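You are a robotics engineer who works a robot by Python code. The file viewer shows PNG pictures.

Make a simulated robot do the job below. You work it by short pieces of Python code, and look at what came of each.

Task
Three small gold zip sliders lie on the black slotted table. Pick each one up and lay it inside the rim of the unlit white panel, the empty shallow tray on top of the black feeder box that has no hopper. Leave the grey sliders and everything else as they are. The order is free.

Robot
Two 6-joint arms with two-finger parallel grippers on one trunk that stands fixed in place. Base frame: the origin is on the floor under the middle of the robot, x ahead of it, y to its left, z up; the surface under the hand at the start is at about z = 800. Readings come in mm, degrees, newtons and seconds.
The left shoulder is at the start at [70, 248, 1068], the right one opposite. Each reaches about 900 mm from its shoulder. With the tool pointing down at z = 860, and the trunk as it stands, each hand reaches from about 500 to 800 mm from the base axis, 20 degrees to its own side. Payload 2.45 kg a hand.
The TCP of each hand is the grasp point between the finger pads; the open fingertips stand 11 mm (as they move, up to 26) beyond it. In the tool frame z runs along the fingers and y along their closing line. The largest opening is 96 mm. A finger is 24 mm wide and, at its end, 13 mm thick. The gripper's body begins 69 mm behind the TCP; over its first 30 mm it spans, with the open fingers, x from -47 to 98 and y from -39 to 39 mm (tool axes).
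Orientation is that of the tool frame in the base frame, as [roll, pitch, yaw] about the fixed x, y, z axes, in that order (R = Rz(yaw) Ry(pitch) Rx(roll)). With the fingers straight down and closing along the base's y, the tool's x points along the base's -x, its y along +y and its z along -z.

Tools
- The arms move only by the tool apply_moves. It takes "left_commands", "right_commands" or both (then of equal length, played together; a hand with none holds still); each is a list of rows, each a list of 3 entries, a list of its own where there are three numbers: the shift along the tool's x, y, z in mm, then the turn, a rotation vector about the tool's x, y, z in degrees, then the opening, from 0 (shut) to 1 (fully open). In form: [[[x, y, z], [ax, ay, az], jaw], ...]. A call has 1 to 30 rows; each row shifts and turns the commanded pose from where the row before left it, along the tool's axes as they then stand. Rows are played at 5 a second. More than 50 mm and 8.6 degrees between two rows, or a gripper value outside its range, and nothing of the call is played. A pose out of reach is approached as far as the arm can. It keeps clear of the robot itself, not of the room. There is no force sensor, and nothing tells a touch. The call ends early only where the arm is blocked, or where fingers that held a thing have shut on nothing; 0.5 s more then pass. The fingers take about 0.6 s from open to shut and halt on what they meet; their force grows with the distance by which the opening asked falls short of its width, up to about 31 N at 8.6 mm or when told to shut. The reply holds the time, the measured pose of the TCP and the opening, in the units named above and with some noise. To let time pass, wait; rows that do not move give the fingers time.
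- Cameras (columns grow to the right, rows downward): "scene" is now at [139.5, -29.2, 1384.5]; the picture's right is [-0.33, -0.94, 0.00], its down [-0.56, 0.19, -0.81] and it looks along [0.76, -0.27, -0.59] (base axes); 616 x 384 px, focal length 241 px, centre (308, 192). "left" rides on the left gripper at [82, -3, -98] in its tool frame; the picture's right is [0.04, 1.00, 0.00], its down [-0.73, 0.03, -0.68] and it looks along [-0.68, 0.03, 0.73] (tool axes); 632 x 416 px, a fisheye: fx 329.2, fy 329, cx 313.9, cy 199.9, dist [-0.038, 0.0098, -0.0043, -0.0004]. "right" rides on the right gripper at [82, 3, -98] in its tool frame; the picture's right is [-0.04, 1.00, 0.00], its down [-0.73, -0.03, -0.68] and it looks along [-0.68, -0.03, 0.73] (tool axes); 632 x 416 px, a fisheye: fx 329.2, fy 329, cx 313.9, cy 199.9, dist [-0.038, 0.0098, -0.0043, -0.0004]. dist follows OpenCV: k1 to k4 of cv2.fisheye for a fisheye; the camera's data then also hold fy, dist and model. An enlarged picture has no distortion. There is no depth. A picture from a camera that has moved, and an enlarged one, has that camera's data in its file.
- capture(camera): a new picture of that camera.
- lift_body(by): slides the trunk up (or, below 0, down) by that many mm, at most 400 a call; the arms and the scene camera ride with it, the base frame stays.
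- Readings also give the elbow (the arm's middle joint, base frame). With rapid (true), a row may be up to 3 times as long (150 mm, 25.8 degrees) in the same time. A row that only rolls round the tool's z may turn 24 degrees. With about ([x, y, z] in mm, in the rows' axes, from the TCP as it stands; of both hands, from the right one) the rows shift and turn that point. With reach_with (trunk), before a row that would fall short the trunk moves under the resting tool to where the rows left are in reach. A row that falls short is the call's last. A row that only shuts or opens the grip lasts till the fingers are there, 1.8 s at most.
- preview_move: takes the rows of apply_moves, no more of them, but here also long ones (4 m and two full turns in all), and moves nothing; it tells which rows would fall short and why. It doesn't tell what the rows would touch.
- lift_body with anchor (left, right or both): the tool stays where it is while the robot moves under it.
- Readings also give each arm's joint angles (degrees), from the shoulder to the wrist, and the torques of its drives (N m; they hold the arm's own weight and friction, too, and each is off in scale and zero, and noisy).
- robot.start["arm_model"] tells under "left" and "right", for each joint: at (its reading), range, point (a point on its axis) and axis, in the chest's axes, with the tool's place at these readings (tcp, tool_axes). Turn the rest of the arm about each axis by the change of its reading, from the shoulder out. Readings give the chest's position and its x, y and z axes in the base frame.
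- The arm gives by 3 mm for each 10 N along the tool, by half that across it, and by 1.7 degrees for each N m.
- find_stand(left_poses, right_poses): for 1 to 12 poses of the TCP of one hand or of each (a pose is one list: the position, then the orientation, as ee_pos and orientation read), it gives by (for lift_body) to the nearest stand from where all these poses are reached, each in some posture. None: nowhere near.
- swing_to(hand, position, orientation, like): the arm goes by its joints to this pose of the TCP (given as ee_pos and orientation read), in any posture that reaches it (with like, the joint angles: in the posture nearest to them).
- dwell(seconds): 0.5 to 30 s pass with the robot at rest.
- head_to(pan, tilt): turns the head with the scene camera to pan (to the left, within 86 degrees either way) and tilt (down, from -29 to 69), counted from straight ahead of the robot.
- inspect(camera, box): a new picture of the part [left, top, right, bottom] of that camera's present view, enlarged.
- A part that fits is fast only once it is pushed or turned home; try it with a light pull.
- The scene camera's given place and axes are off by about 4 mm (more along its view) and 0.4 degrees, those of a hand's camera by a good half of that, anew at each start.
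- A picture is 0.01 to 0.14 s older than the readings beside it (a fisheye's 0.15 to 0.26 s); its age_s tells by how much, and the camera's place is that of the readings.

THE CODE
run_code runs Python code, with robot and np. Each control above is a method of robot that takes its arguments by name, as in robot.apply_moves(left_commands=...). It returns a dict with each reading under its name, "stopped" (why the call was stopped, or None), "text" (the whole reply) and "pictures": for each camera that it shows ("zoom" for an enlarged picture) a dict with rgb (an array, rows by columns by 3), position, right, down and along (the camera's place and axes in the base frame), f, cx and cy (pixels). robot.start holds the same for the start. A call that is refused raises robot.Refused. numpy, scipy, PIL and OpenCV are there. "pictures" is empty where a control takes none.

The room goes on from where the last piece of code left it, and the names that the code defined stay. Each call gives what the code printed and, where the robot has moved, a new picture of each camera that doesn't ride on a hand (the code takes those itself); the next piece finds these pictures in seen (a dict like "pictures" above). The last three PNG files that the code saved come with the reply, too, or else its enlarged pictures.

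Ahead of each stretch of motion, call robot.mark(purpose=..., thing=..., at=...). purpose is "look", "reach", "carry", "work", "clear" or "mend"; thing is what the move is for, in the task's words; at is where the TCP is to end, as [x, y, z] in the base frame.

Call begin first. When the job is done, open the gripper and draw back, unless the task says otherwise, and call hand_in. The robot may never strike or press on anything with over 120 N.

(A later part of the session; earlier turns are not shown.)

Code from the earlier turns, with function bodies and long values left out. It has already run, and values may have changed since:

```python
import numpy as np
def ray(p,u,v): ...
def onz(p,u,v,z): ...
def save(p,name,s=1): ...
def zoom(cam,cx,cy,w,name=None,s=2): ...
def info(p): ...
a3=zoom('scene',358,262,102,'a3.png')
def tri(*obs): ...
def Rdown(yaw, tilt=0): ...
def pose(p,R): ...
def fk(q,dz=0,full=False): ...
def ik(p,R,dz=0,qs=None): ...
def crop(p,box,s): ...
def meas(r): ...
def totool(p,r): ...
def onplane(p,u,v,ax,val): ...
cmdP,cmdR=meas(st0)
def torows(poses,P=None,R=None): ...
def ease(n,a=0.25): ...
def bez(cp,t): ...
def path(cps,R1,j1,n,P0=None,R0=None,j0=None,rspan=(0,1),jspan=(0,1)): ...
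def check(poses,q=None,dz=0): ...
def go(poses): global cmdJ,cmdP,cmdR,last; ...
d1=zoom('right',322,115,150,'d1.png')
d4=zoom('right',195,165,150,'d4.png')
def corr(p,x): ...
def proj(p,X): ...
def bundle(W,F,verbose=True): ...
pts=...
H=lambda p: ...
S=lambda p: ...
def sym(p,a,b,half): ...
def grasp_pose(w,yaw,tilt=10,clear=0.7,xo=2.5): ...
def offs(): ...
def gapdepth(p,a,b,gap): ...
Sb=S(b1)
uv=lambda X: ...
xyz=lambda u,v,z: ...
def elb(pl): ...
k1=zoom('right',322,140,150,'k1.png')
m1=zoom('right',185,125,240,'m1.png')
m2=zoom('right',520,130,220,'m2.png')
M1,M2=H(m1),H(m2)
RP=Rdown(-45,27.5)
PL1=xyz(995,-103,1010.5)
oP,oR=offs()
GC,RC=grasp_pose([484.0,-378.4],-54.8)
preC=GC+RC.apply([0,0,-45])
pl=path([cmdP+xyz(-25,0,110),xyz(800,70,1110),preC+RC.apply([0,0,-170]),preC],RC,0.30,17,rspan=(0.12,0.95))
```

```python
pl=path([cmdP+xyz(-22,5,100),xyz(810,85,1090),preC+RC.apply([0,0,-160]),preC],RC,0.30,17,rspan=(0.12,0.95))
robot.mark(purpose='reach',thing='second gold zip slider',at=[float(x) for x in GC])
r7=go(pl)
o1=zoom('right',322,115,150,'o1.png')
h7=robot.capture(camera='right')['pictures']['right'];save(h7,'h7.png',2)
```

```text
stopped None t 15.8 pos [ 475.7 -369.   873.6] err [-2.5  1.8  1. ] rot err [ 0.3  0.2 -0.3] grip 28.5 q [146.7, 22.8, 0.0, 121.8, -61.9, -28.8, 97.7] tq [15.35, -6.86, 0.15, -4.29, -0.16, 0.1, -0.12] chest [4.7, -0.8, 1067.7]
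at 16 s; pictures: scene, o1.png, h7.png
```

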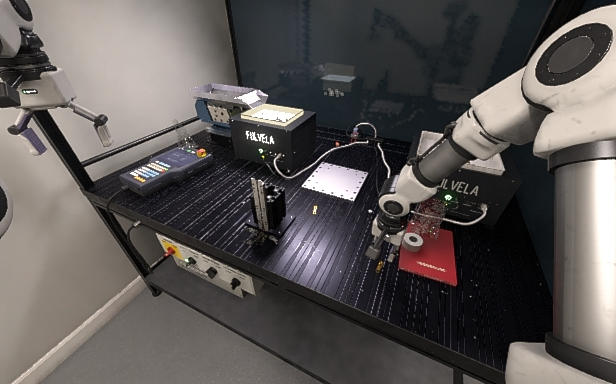

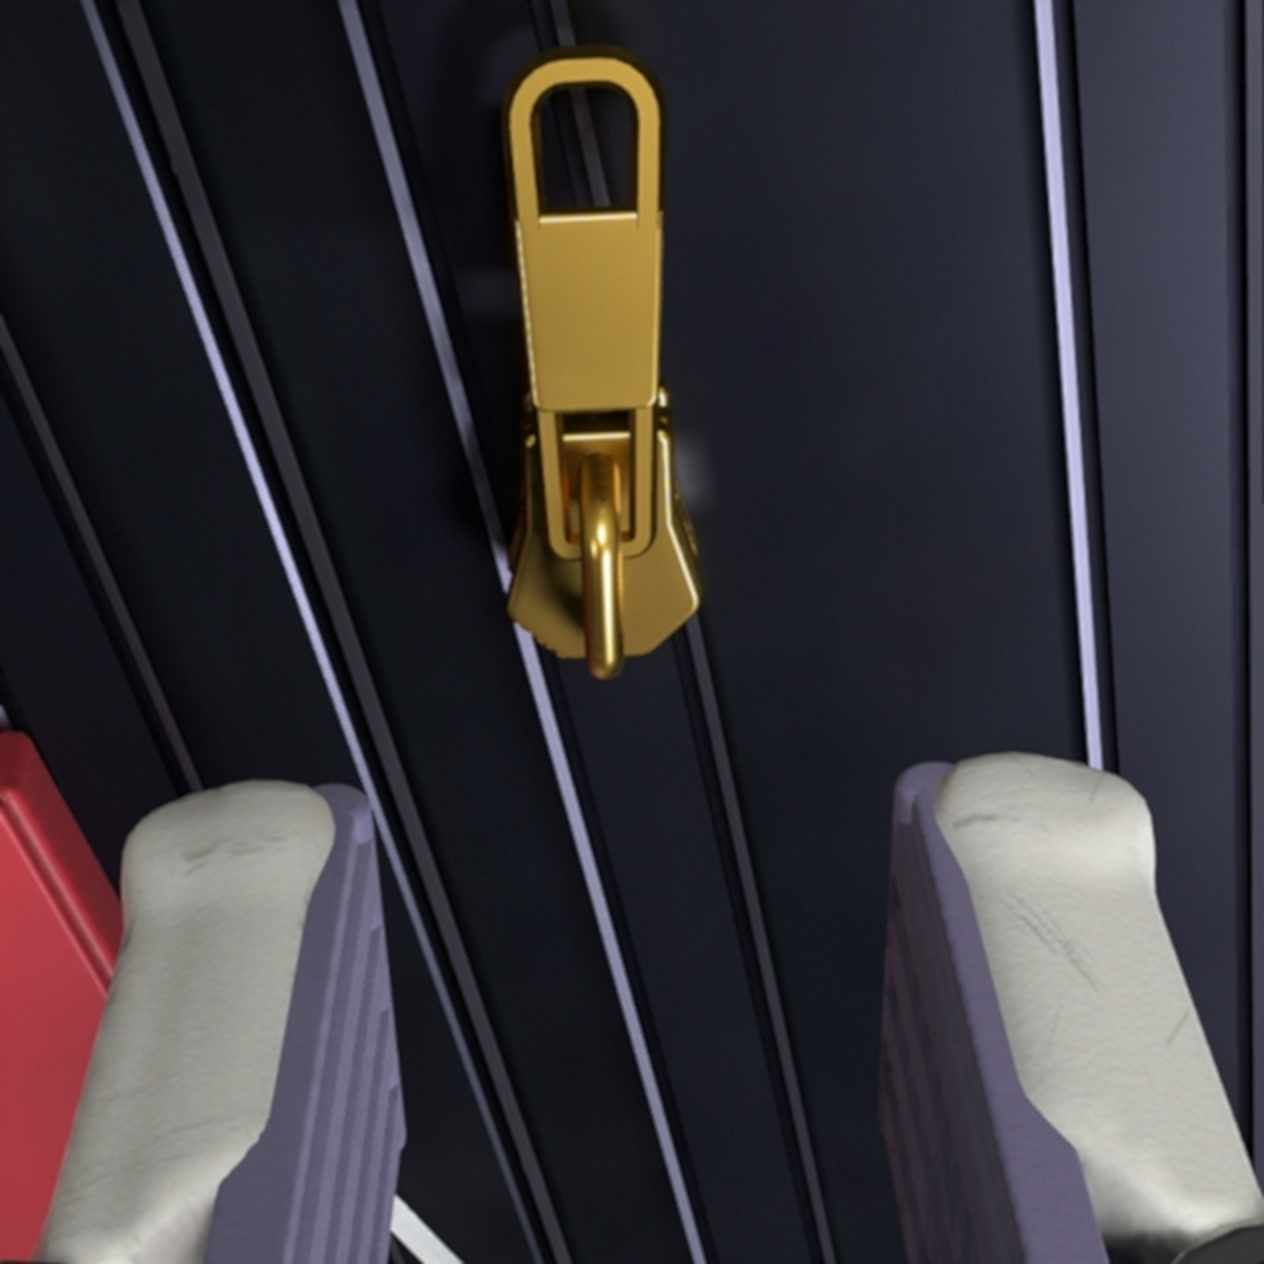

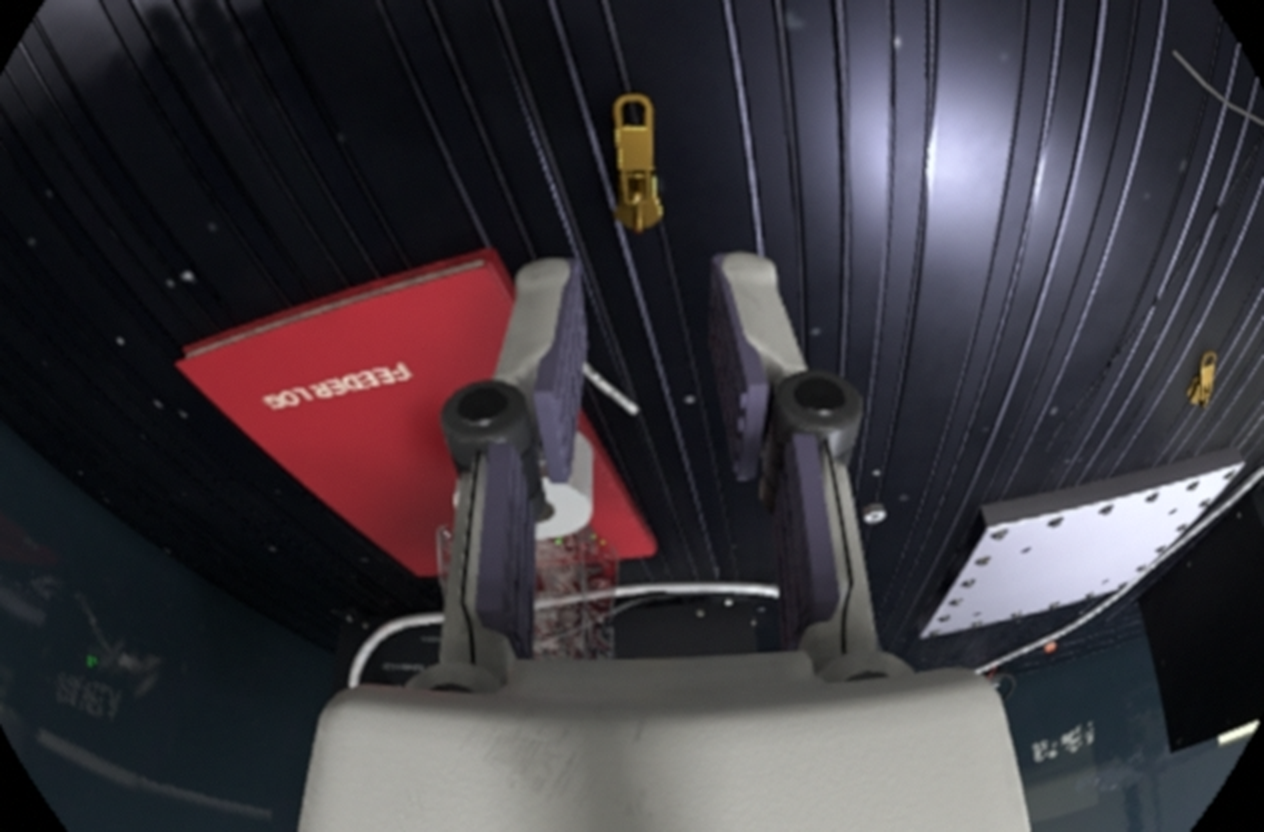

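```python
def locate(p,L,R_,hole):
    D=H(p);a=onz(D,L[0]/2,L[1]/2,806.1);b=onz(D,R_[0]/2,R_[1]/2,806.1);h=onz(D,hole[0]/2,hole[1]/2,805.7)
    w=(a+b)/2;d=w-h;yaw=np.degrees(np.arctan2(d[1],d[0]));print('wide',w,'width',np.linalg.norm(a-b).round(2),'hole',h,'len',np.linalg.norm(d).round(2),'yaw',yaw.round(1));return w,yaw
locate(d1,(521,566),(693,564),(611,213))
w,yaw=locate(o1,(507,611),(700,603),(588,217))
GC,RC=grasp_pose(w,yaw,clear=0.6)
assert np.linalg.norm(w[:2]-[484,-378.4])<4
oP,oR=offs();tgt=GC-oP
robot.mark(purpose='reach',thing='second gold zip slider',at=[float(x) for x in GC])
r8=go(path([tgt+RC.apply([0,0,-20]),tgt],oR.inv()*RC,0.30,4));print(GC)
o2=zoom('right',322,140,150,'o2.png')
o3=zoom('scene',385,258,102,'o3.png')
```

```text
wide [ 517.6 -243.6  806.1] width 13.28 hole [ 502.9 -219.6  805.7] len 28.11 yaw -58.5
wide [ 482.4 -380.9  806.1] width 13.53 hole [ 466.  -357.9  805.7] len 28.25 yaw -54.5
stopped None t 17.0 pos [ 480.7 -380.   827.7] err [-2.9  1.5  0.5] rot err [ 0.2  0.3 -0.2] grip 28.5 q [139.5, 24.3, 0.0, 120.3, -73.8, -25.5, 107.0] tq [16.8, -6.97, 0.09, -3.79, -0.18, 0.11, -0.09] chest [4.7, -0.7, 1067.7]
[ 481.1 -379.7  828.2]
at 17 s; pictures: scene, o2.png, o3.png
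```

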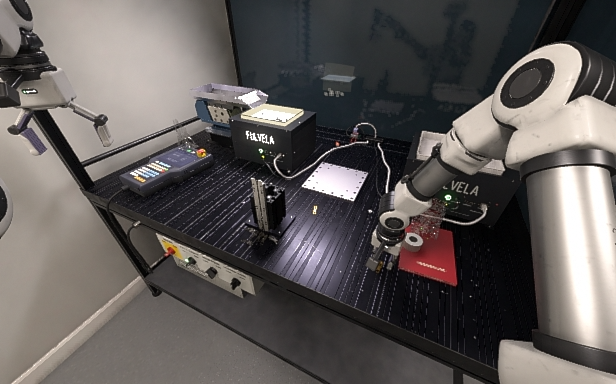

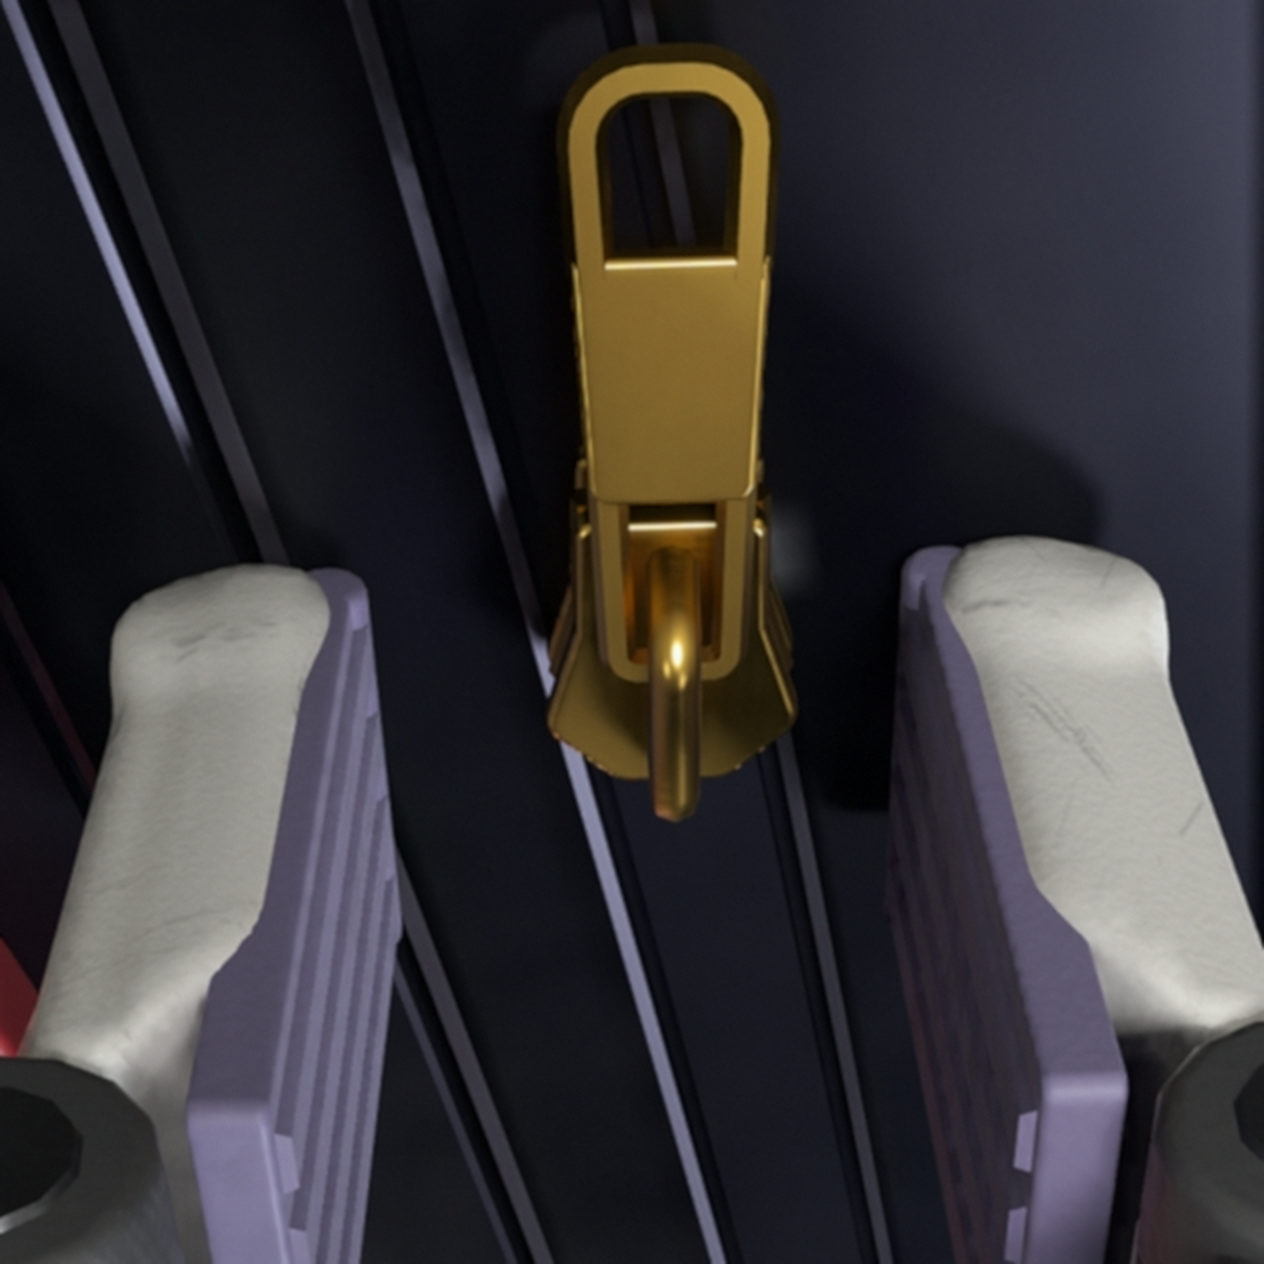

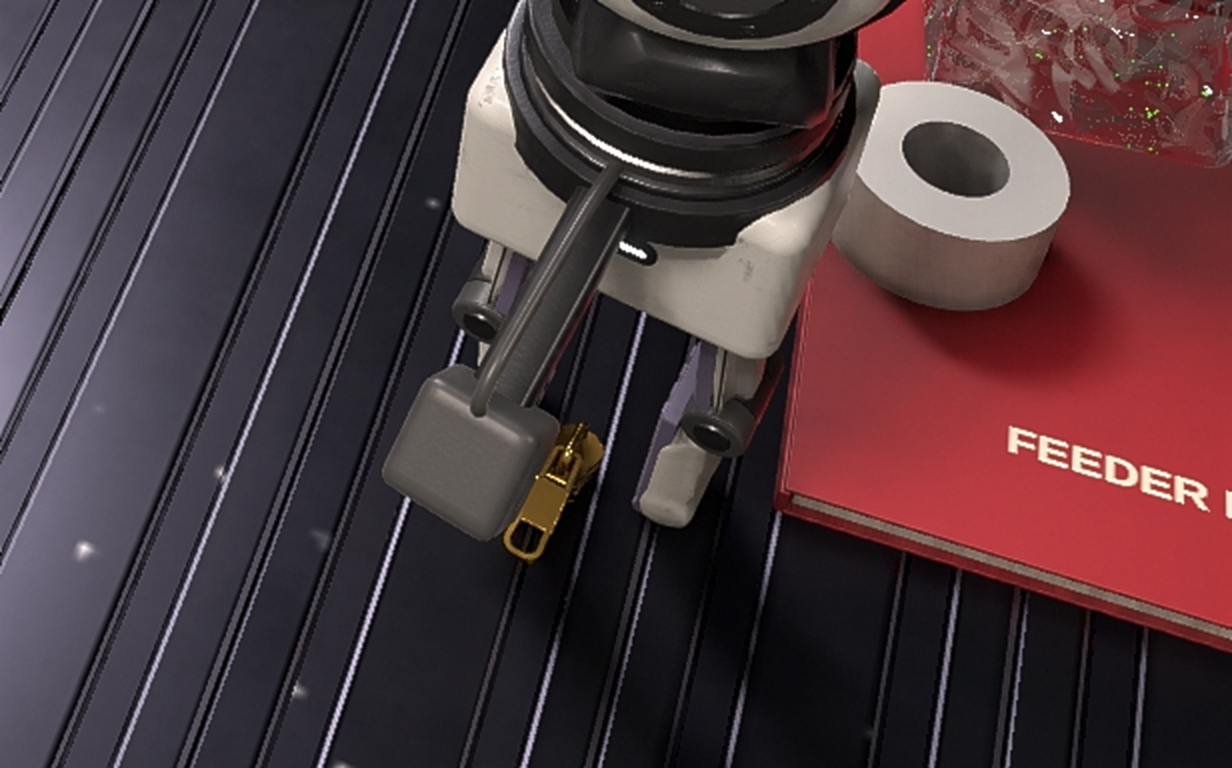

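```python
p1=cmdP+cmdR.apply([0,1.8,0])
r9=go([(p1,cmdR,0.22),(p1,cmdR,0.0)])
o4=zoom('right',322,140,150,'o4.png')
def carry(v,u=994,tilt=28.5,n=19,c2=None):
    PL=xyz(u,v,1010.0);R=Rdown(-43,tilt);tg=PL-np.array([-0.9,-2.9,-1.2])
    pl=path([cmdP+[0,0,200],c2,tg+xyz(-10,0,115),tg],R,0.0,n,rspan=(0.05,0.85))
    return PL,pl
PL2,pl=carry(-66,c2=xyz(830,70,1080))
check(pl);elb(pl)
```

```text
stopped None t 17.7 pos [ 483.9 -377.9  827.7] err [-1.1  2.6  0.5] rot err [ 0.   0.3 -0.2] grip 14.1 q [139.4, 23.8, 0.0, 119.8, -72.5, -25.3, 106.0] tq [16.77, -6.4, -0.1, -3.19, -0.22, 0.07, 0.03] chest [5.0, -0.8, 1067.7]
[ 485.2 -380.6  836.4] 9 0.0 0.0 [139.5  23.4   0.  118.6 -69.3 -25.6 102.7] 0.0
[ 486.  -381.5  852.4] 16 0.0 0.0 [141.9  23.6   0.  118.5 -65.7 -27.3  98.9] 0.0
[ 488.5 -384.2  875. ] 23 0.9 0.0 [145.1  23.8   0.  118.4 -62.8 -29.6  95.3] 0.0
[ 494.1 -390.7  903.4] 30 1.4 0.0 [148.7  24.2   0.  117.4 -59.7 -32.9  90.6] 0.0
[ 504.3 -403.3  935.9] 36 1.7 0.0 [152.3  25.1   0.  114.8 -56.5 -37.   84.7] 0.0
[ 518.1 -421.5  966.5] 38 1.8 0.0 [154.7  26.3   0.  110.8 -54.3 -41.3  78.8] 0.0
[ 533.7 -444.2  992.9] 38 1.8 0.0 [156.   27.8   0.  105.7 -52.9 -45.1  73. ] 0.0
[ 550.3 -470.3 1015.4] 38 1.8 0.0 [156.2  29.4   0.  100.  -52.  -48.2  67.3] 0.0
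[ 567.  -499.  1034.2] 38 1.8 0.0 [155.5  30.9   0.   93.8 -51.3 -50.7  61.5] 0.0
[ 583.2 -530.  1049.6] 38 1.8 0.0 [154.1  32.4   0.   87.  -50.4 -52.6  55.4] 0.0
[ 598.7 -562.7 1061.8] 38 1.8 0.0 [152.   33.7   0.   79.8 -49.2 -53.9  49. ] 0.0
[ 613.1 -597.  1070.7] 38 1.8 0.0 [149.1  35.    0.   72.  -47.2 -54.9  42.2] 0.0
[ 626.1 -632.5 1075.8] 38 1.8 0.0 [145.3  36.2   0.   63.4 -44.4 -55.5  34.9] 0.0
[ 637.6 -668.9 1075.8] 38 1.8 0.0 [140.5  37.3   0.   53.9 -40.4 -56.1  27.1] 0.0
[ 646.7 -703.1 1068.4] 36 1.3 0.0 [134.2  38.4   0.   43.5 -34.8 -57.2  19.2] 0.0
[ 652.3 -727.9 1053.6] 29 0.0 0.0 [126.9  39.    0.   32.9 -28.3 -59.6  12.9] 0.0
[ 655.2 -741.  1035.3] 23 0.0 0.0 [121.7  39.5   0.   27.  -24.2 -60.4   9.7] 0.0
[ 656.5 -745.6 1020.2] 16 0.0 0.0 [119.7  39.9   0.   26.1 -22.8 -59.4   9. ] 0.0
[ 657.1 -746.6 1011.2] 9 0.0 0.0 [119.1  40.1   0.   26.8 -22.7 -58.3   9.2] 0.0
every row is in reach
tcp [612.2  73.9 836.4] tab [576.6  79.7 811.5] elbow [ 505.7  -58.  1311.6]
tcp [613.4  73.9 852.4] tab [577.8  79.7 827.5] elbow [ 499.2  -66.2 1321.2]
tcp [617.1  73.7 875. ] tab [581.8  79.2 849.6] elbow [ 489.5  -77.3 1333.6]
tcp [625.7  73.1 903.4] tab [590.8  78.1 877.3] elbow [ 478.5  -91.7 1346.4]
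tcp [641.8  71.4 935.9] tab [607.5  75.8 908.9] elbow [ 469.1 -108.4 1356.4]
tcp [664.4  68.2 966.5] tab [630.8  72.1 938.6] elbow [ 464.5 -123.6 1360.8]
tcp [691.5  63.3 992.9] tab [658.6  66.6 964.1] elbow [ 464.9 -135.5 1360.4]
tcp [ 721.6   56.6 1015.4] tab [689.4  59.3 985.7] elbow [ 469.1 -144.  1356.5]
tcp [ 753.8   48.  1034.2] tab [ 722.3   50.1 1003.7] elbow [ 476.  -149.3 1350. ]
tcp [ 787.2   37.6 1049.6] tab [ 756.5   39.2 1018.3] elbow [ 485.1 -151.7 1341.5]
tcp [ 821.2   25.4 1061.8] tab [ 791.4   26.4 1029.7] elbow [ 495.8 -151.5 1330.8]
tcp [ 855.6   11.4 1070.7] tab [ 826.6   11.8 1037.8] elbow [ 508.1 -148.9 1317.7]
tcp [ 890.    -4.5 1075.8] tab [ 861.9   -4.6 1042.1] elbow [ 522.  -144.1 1301.3]
tcp [ 923.9  -22.1 1075.8] tab [ 896.7  -22.7 1041.4] elbow [ 537.6 -137.1 1280.1]
tcp [ 954.5  -39.9 1068.4] tab [ 927.9  -40.8 1033.5] elbow [ 554.7 -127.6 1252.6]
tcp [ 975.9  -53.5 1053.6] tab [ 949.4  -54.4 1018.7] elbow [ 570.6 -116.1 1220. ]
tcp [ 987.2  -60.7 1035.3] tab [ 960.7  -61.6 1000.4] elbow [ 580.  -110.5 1195.5]
tcp [ 991.4  -63.  1020.2] tab [964.9 -63.9 985.3] elbow [ 583.5 -109.7 1185.2]
tcp [ 992.6  -63.3 1011.2] tab [966.  -64.2 976.3] elbow [ 584.4 -110.3 1182.3]
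at 18 s; pictures: scene, o4.png
```

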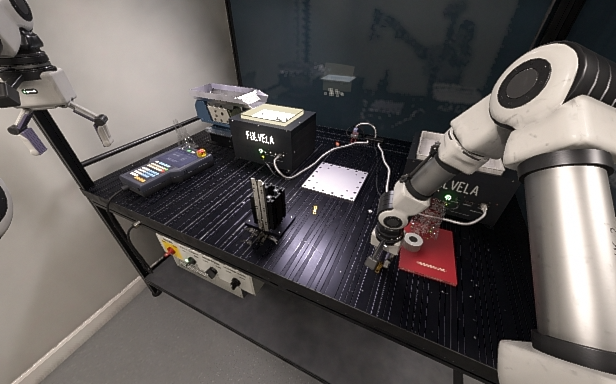

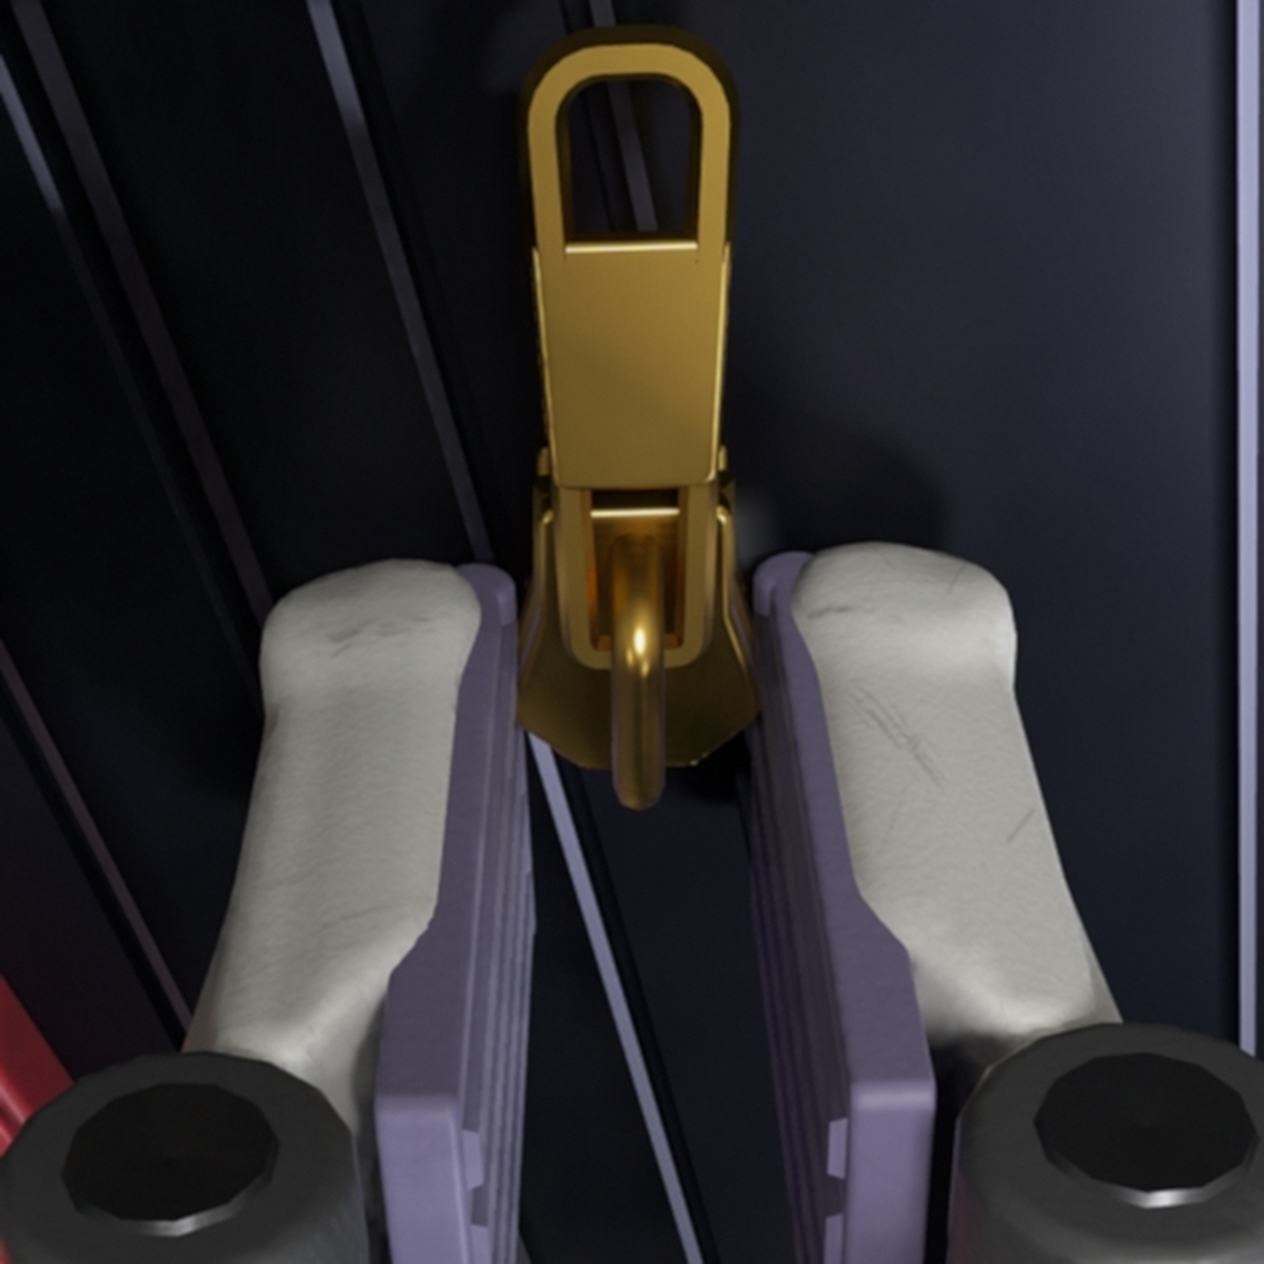

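```python
def carry(v,u=994,tilt=28.5,n=20,c2=None,yaw=-43,z=1010.0):
    PL=xyz(u,v,z);R=Rdown(yaw,tilt);tg=PL-np.array([-0.9,-2.9,-1.2])
    pl=path([cmdP+[0,0,200],c2,tg+xyz(2,0,120),tg],R,0.0,n,rspan=(0.05,0.85))
    return PL,pl
PL2,pl=carry(-66,c2=xyz(840,70,1075))
t=robot.preview_move(right_commands=torows(pl))['text'];print(t);assert 'every row' in t
for p,r,j in pl[-6:]: print(uv(p+r.apply([41,0,18])))
robot.mark(purpose='carry',thing='second gold zip slider',at=[float(x) for x in PL2])
r10=go(pl);print(uv(meas(r10)[0]))
q1=zoom('right',290,140,260,'q1.png')
q2=zoom('scene',465,155,102,'q2.png')
```

```text
every row is in reach
[ 909.3  -26.2 1041. ]
[ 937.2  -43.3 1032.5]
[ 955.   -55.9 1016.9]
[962.9 -62.1 998.7]
[965.  -64.  984.3]
[965.2 -64.3 975.8]
stopped stopped in row 6 (right hand): the held thing left the tool; the commanded pose is now the measured one t 19.4 pos [ 511.1 -412.   949.1] err [-146.   334.6  -62.1] rot err [10.8  9.4 -8.8] grip 0.0 q [154.6, 26.7, 0.0, 113.8, -56.2, -39.7, 82.5] tq [14.48, -8.92, 0.52, -5.01, -0.32, 0.23, -0.06] chest [4.9, -0.9, 1067.7]
[652.7  70.1 949.1]
at 19 s; pictures: scene, q1.png, q2.png
```

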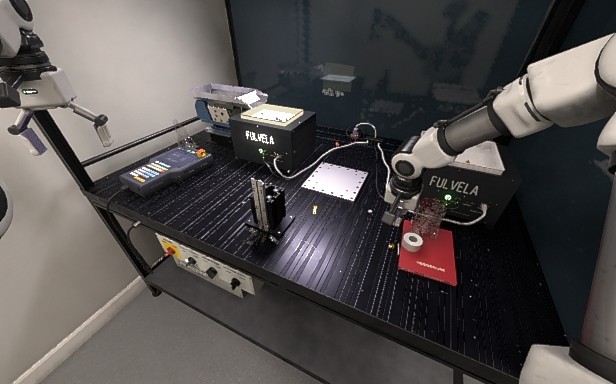

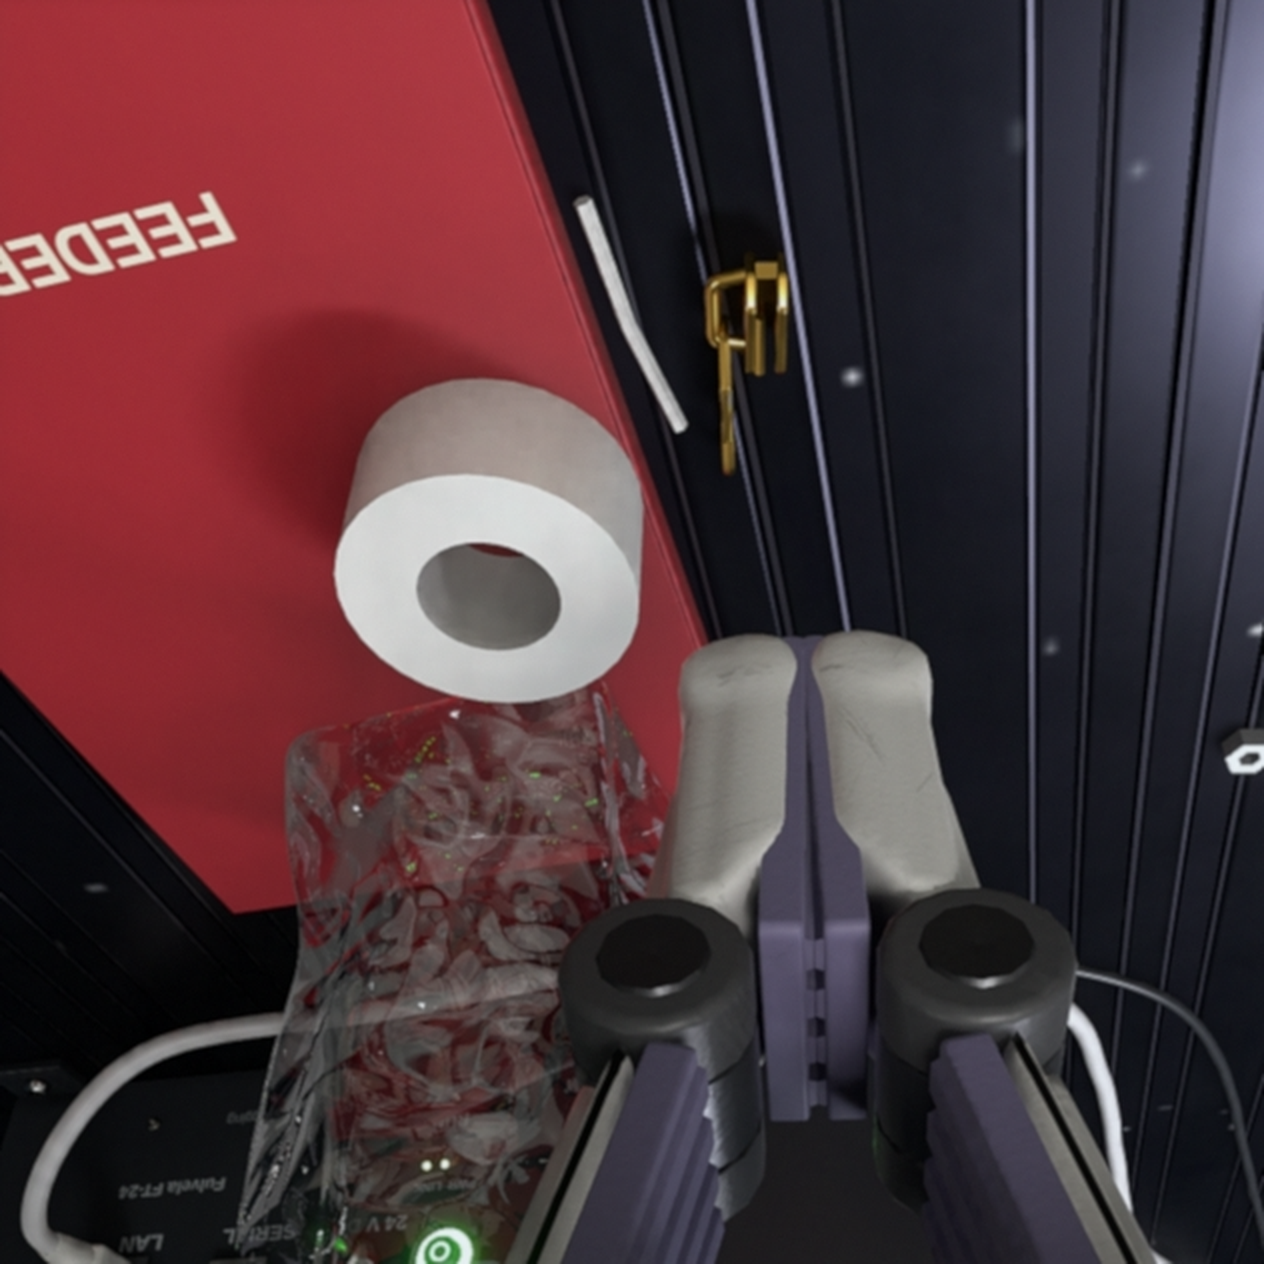

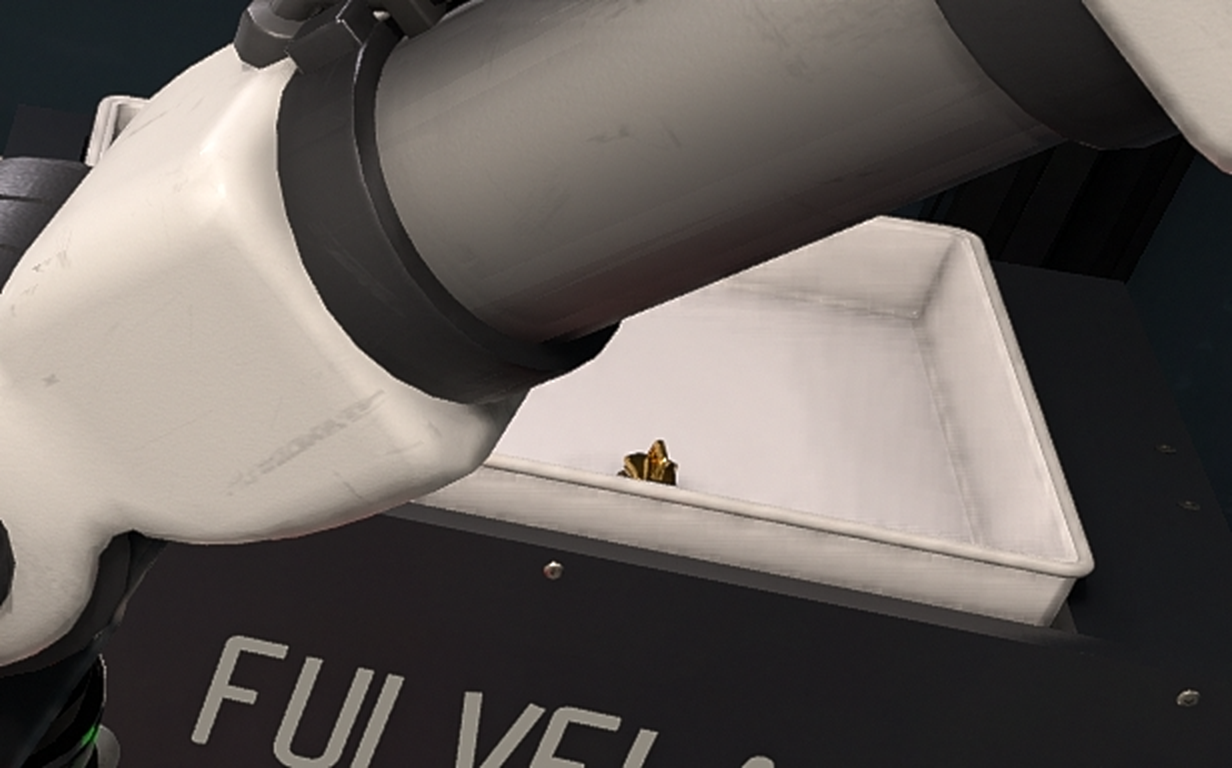

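```python
cmdP,cmdR=meas(r10);cmdJ=0.0
print(r10['text'])
s1=zoom('right',312,78,105,'s1.png')
s2=zoom('scene',392,243,102,'s2.png')
crop(s2,(250,140,370,250),9).save('s3.png')
```

```text
time_s: 19.4
left_ee_pos: [680.8, 246.9, 1187.4]
left_orientation: [-180.0, 0.0, -180.0]
left_grip_width: 96.1
left_joint angles: [123.3, 0.0, 0.0, 10.4, 0.0, -112.7, 0.0]
left_joint torques: [23.33, -0.25, 1.7, -6.73, -0.07, -0.05, 0.07]
left_elbow: [403.3, 248.6, 1248.6]
right_ee_pos: [511.1, -412.0, 949.1]
right_orientation: [179.6, 14.2, 128.0]
right_grip_width: 0.0
right_joint angles: [154.6, 26.7, 0.0, 113.8, -56.2, -39.7, 82.5]
right_joint torques: [14.48, -8.92, 0.52, -5.01, -0.32, 0.23, -0.06]
right_elbow: [243.6, -416.2, 1357.9]
right joints allow a turn about the tool's z of: [90.0, -250.0]
trunk travel left (down, up): [-552.0, 288.0]
chest position: [4.9, -0.9, 1067.7]
chest axes: [[1.0, 0.0, -0.0043], [0.0, 1.0, 0.0007], [0.0043, -0.0007, 1.0]]
head pan, tilt: [-19.3, 36.1]
stopped in row 6 (right hand): the held thing left the tool; the commanded pose is now the measured one
at 19 s; pictures: s1.png, s2.png, s3.png
```

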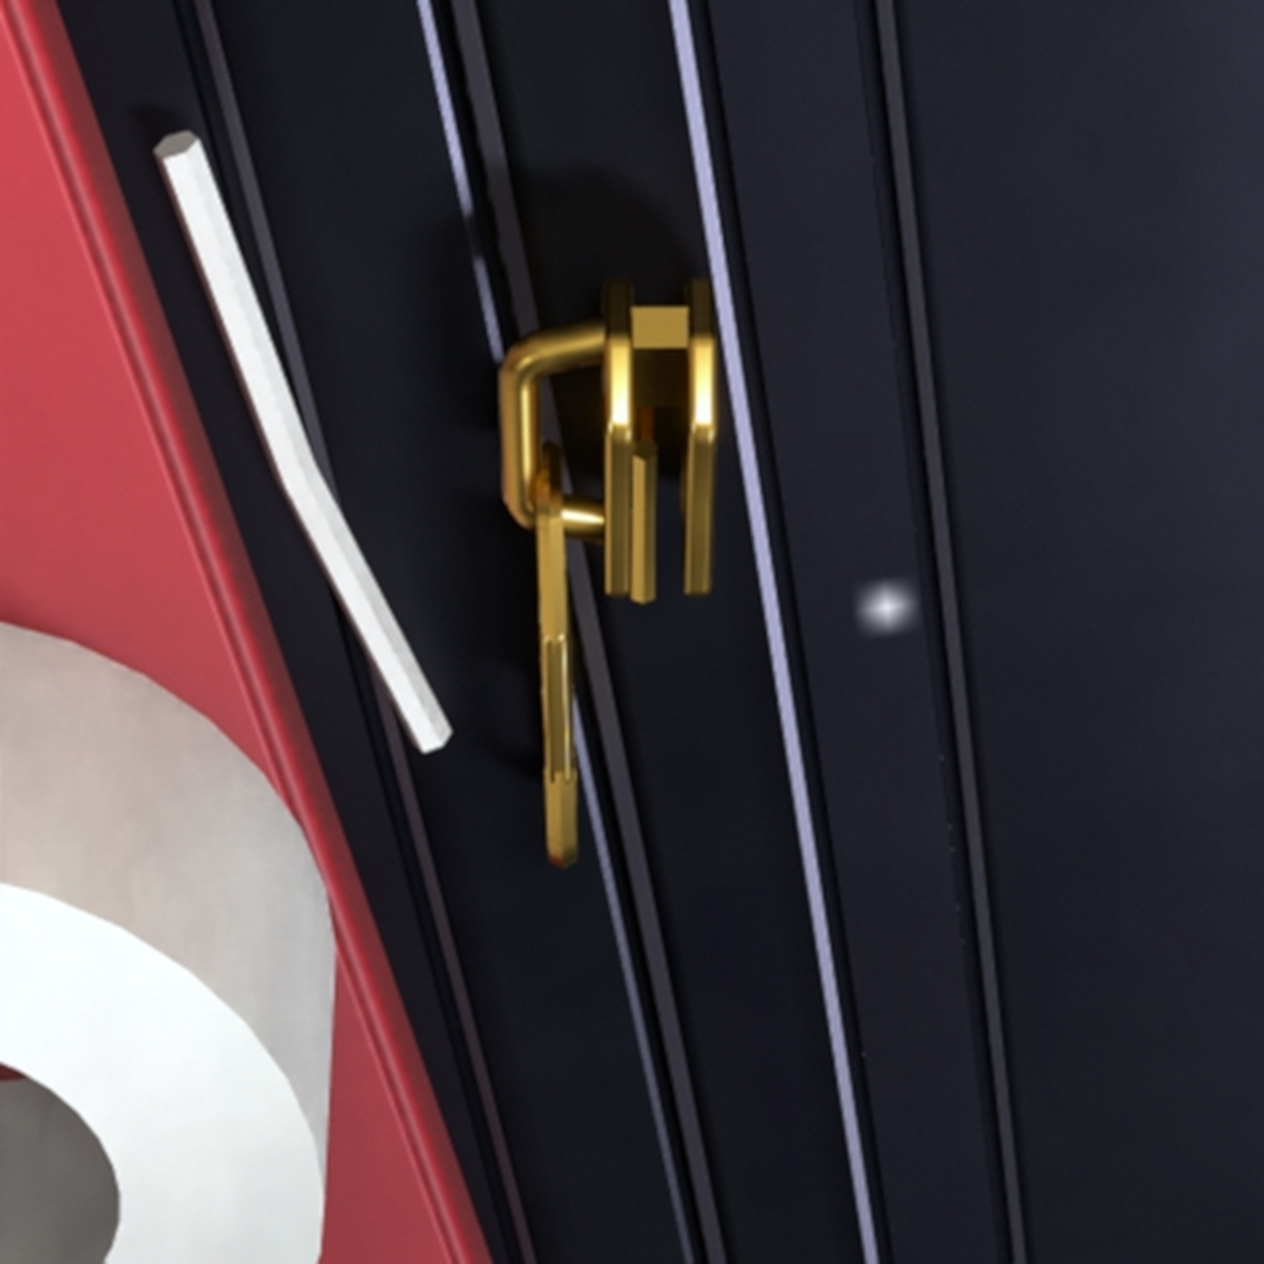

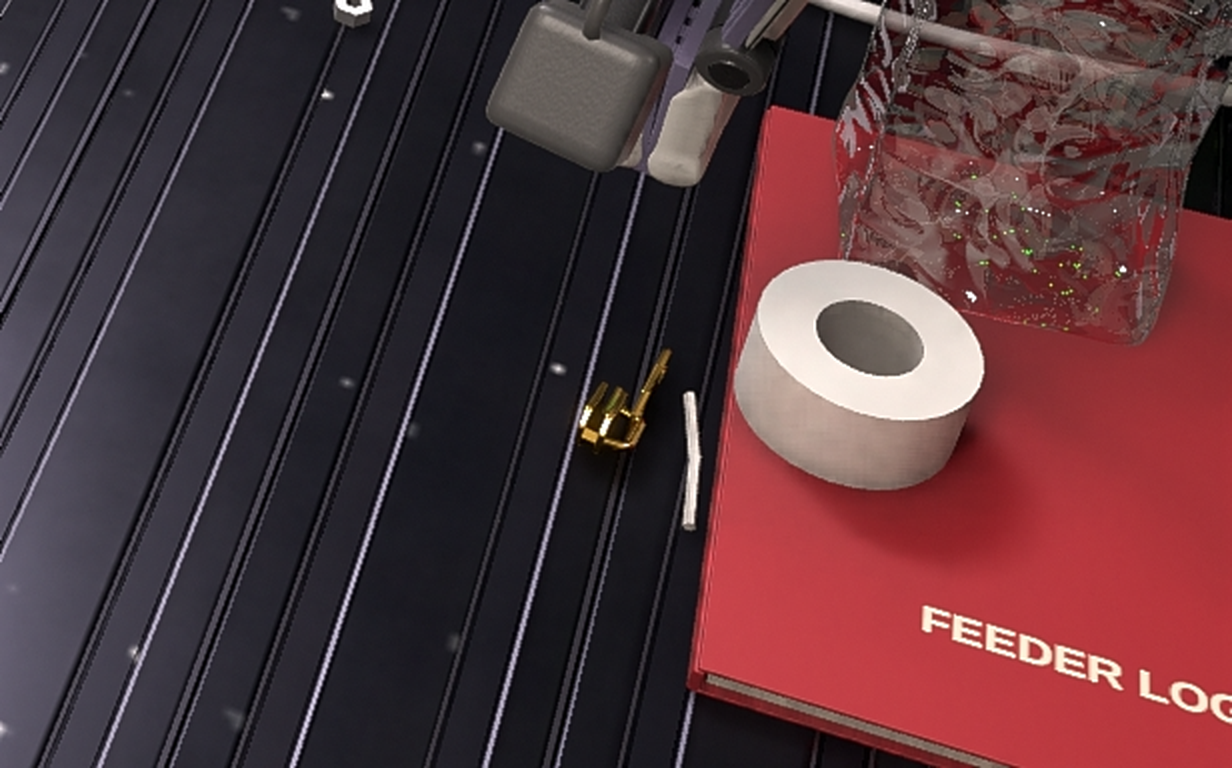

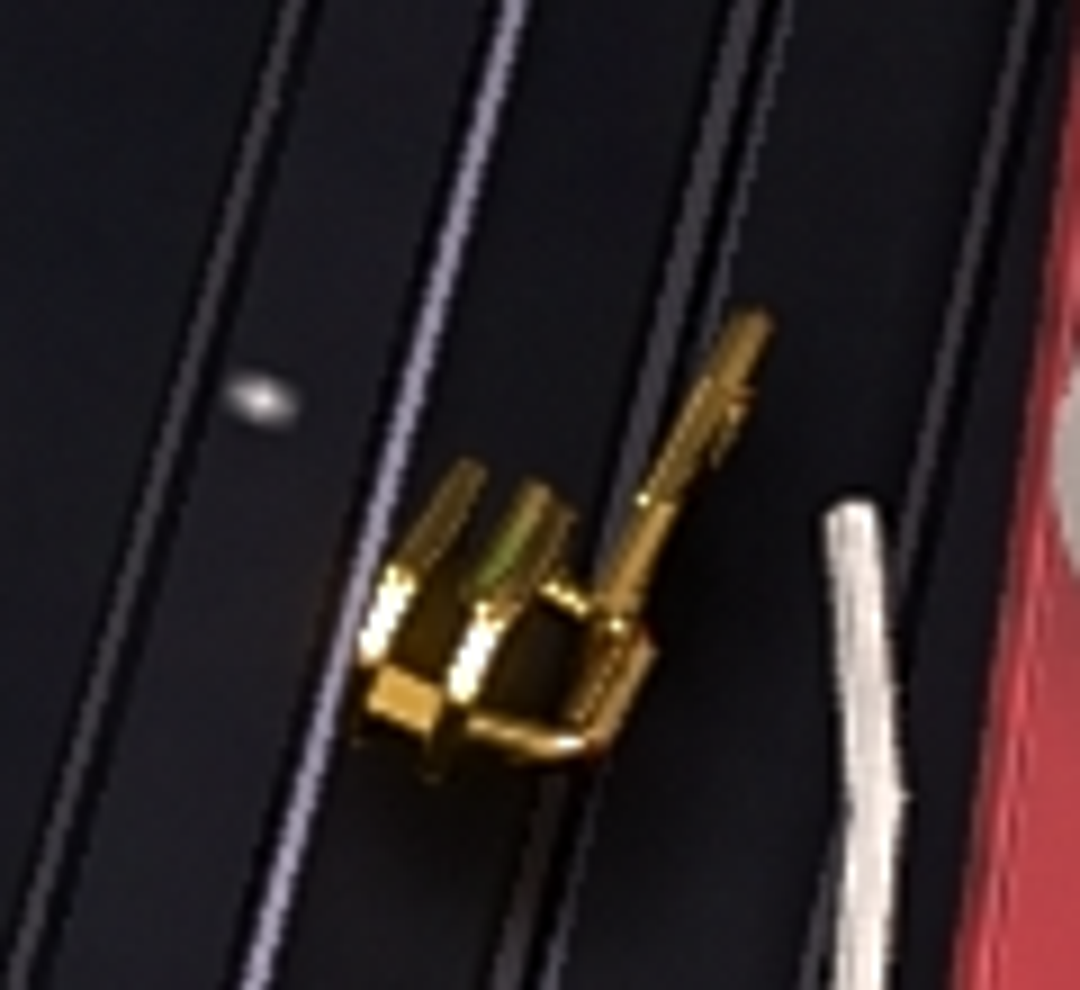

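```python
A_=H(s1);B_=S(s2);Q=H(q1)
c9=lambda u,v:(250+u/9,140+v/9)
PP={}
for n,a,b in [('spot',(886,607),(262,400)),('tabend',(563,862),(755,315)),('tab mid top',(555,637),(648,500)),('botplate rear top',(697,592),(473,465)),('botplate wide top',(702,430),(400,572)),('topplate wide top',(620,428),(490,610)),('post',(660,327),(405,698)),('crown corner',(516,362),(585,745)),('crown rear',(520,512),(640,640)),('stick near',(177,148),(850,1090)),('stick far',(435,742),(848,510))]:
    if n=='stick near': bb=(689/2,524/2)
    else: bb=c9(*b)
    X,e=tri((A_,a[0]/2,a[1]/2),(B_,*bb));PP[n]=X;print(n,X,uv(X),e)
print('spot5',pts['spot5'],onz(A_,886/2,607/2,800.1),onz(B_,*c9(262,400),800.1))
for n,a,z in [('tabend',(563,862),807),('botplate rear top',(709,592),810),('botplate wide top',(716,430),813.5),('botplate nose',(712,285),805),('crown corner',(500,375),807),('crown rear',(503,500),807),('stick near',(177,148),802),('stick mid',(302,470),802),('stick far',(435,742),802),('book bottom',(55,0),802),('book bottom',(492,1260),802)]:
    X=onz(A_,a[0]/2,a[1]/2,z);print(n,X,uv(X))
print('old stick',uv(pts['stick']),uv(onz(S(a3),1054/2,164/2,802.4)))
X,e=tri((Q,488/2,594/2),(B_,870/2,338/2));print('tape top centre',X,uv(X),e)
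for a in [(640,600),(335,570),(470,475),(520,702)]: print(uv(onz(Q,a[0]/2,a[1]/2,X[2])))
print('book corner',tri((H(d4),482/2,1018/2),(B_,700/2,670/2)))
```

```text
spot [ 558.2 -451.3  790.8] [713.8  75.6 790.8] [0.6, 0.6]
tabend [ 546.6 -475.2  802.2] [722.5  50.5 802.2] [0.9, 0.9]
tab mid top [ 534.4 -458.5  805. ] [702.1  53.7 805. ] [0.9, 0.9]
botplate rear top [ 540.8 -451.   803.7] [701.3  63.5 803.7] [0.7, 0.7]
botplate wide top [ 532.5 -439.4  807.8] [687.2  65.8 807.8] [0.7, 0.7]
topplate wide top [ 527.7 -441.7  809.1] [685.5  60.8 809.1] [0.7, 0.7]
post [ 528.3 -438.1  802.1] [683.3  63.8 802.1] [0.7, 0.7]
crown corner [ 521.8 -445.3  802.6] [683.8  54.1 802.6] [0.5, 0.5]
crown rear [ 528.9 -455.   800.2] [695.7  52.3 800.2] [0.7, 0.7]
stick near [ 498.3 -447.6  798.3] [668.9  35.9 798.3] [0.8, 0.8]
stick far [ 535.  -474.6  797.8] [713.9  42.7 797.8] [1.0, 1.0]
spot5 [ 552.2 -444.5  800.1] [ 553.4 -447.   800.1] [ 552.  -444.2  800.1]
tabend [ 544.2 -473.   807. ] [719.3  50.3 807. ]
botplate rear top [ 538.5 -447.9  810. ] [697.5  64.1 810. ]
botplate wide top [ 530.6 -436.7  813.5] [684.   66.4 813.5]
botplate nose [ 527.9 -433.2  805. ] [679.6  67.  805. ]
crown corner [ 519.8 -444.8  807. ] [682.1  53.  807. ]
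crown rear [ 524.8 -451.9  807. ] [690.6  51.6 807. ]
stick near [ 497.1 -446.6  802. ] [667.3  35.8 802. ]
stick mid [ 514.5 -460.5  802. ] [689.4  38.2 802. ]
stick far [ 533.1 -473.   802. ] [711.5  42.5 802. ]
book bottom [ 486.9 -443.1  802. ] [657.6  31.  802. ]
book bottom [ 564.2 -512.2  802. ] [761.1  36.8 802. ]
old stick [662.4  38.3 802.4] [704.   54.4 802.4]
tape top centre [ 511.1 -501.   834.7] [715.7   7.1 834.7] [0.7, 0.7]
[722.5  33.3 834.7]
[706.4 -18.1 834.7]
[691.   12.1 834.7]
[744.6   3.7 834.7]
book corner (array([ 455.7, -416.1,  808.1]), [0.2, 0.2])
at 19 s; pictures: none, as the robot has not moved
```

```python
wC=xyz(687.0,60.0,0)
GC2,RC2=grasp_pose(wC,-54,tilt=10,clear=1.5,xo=1.0)
print(GC2,uv(GC2))
pre=GC2+RC2.apply([0,0,-21])
robot.mark(purpose='mend',thing='second gold zip slider',at=[float(x) for x in GC2])
pl=path([pre+RC2.apply([0,3,-40]),pre],RC2,0.215,5,jspan=(0,0.6))
r11=go(pl)
t1=zoom('right',322,140,150,'t1.png')
t2=zoom('scene',392,243,102,'t2.png')
```

```text
[ 525.9 -440.8  829.1] [683.6  60.1 829.1]
stopped None t 21.0 pos [ 524.3 -437.3  849.4] err [ 0.6  0.6 -0.4] rot err [-0.  -0.1 -0.1] grip 20.0 q [140.1, 31.2, 0.0, 107.7, -60.1, -33.3, 84.1] tq [17.8, -8.66, 0.2, -4.29, -0.26, 0.22, 0.0] chest [4.9, -1.0, 1067.7]
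at 21 s; pictures: scene, t1.png, t2.png
```

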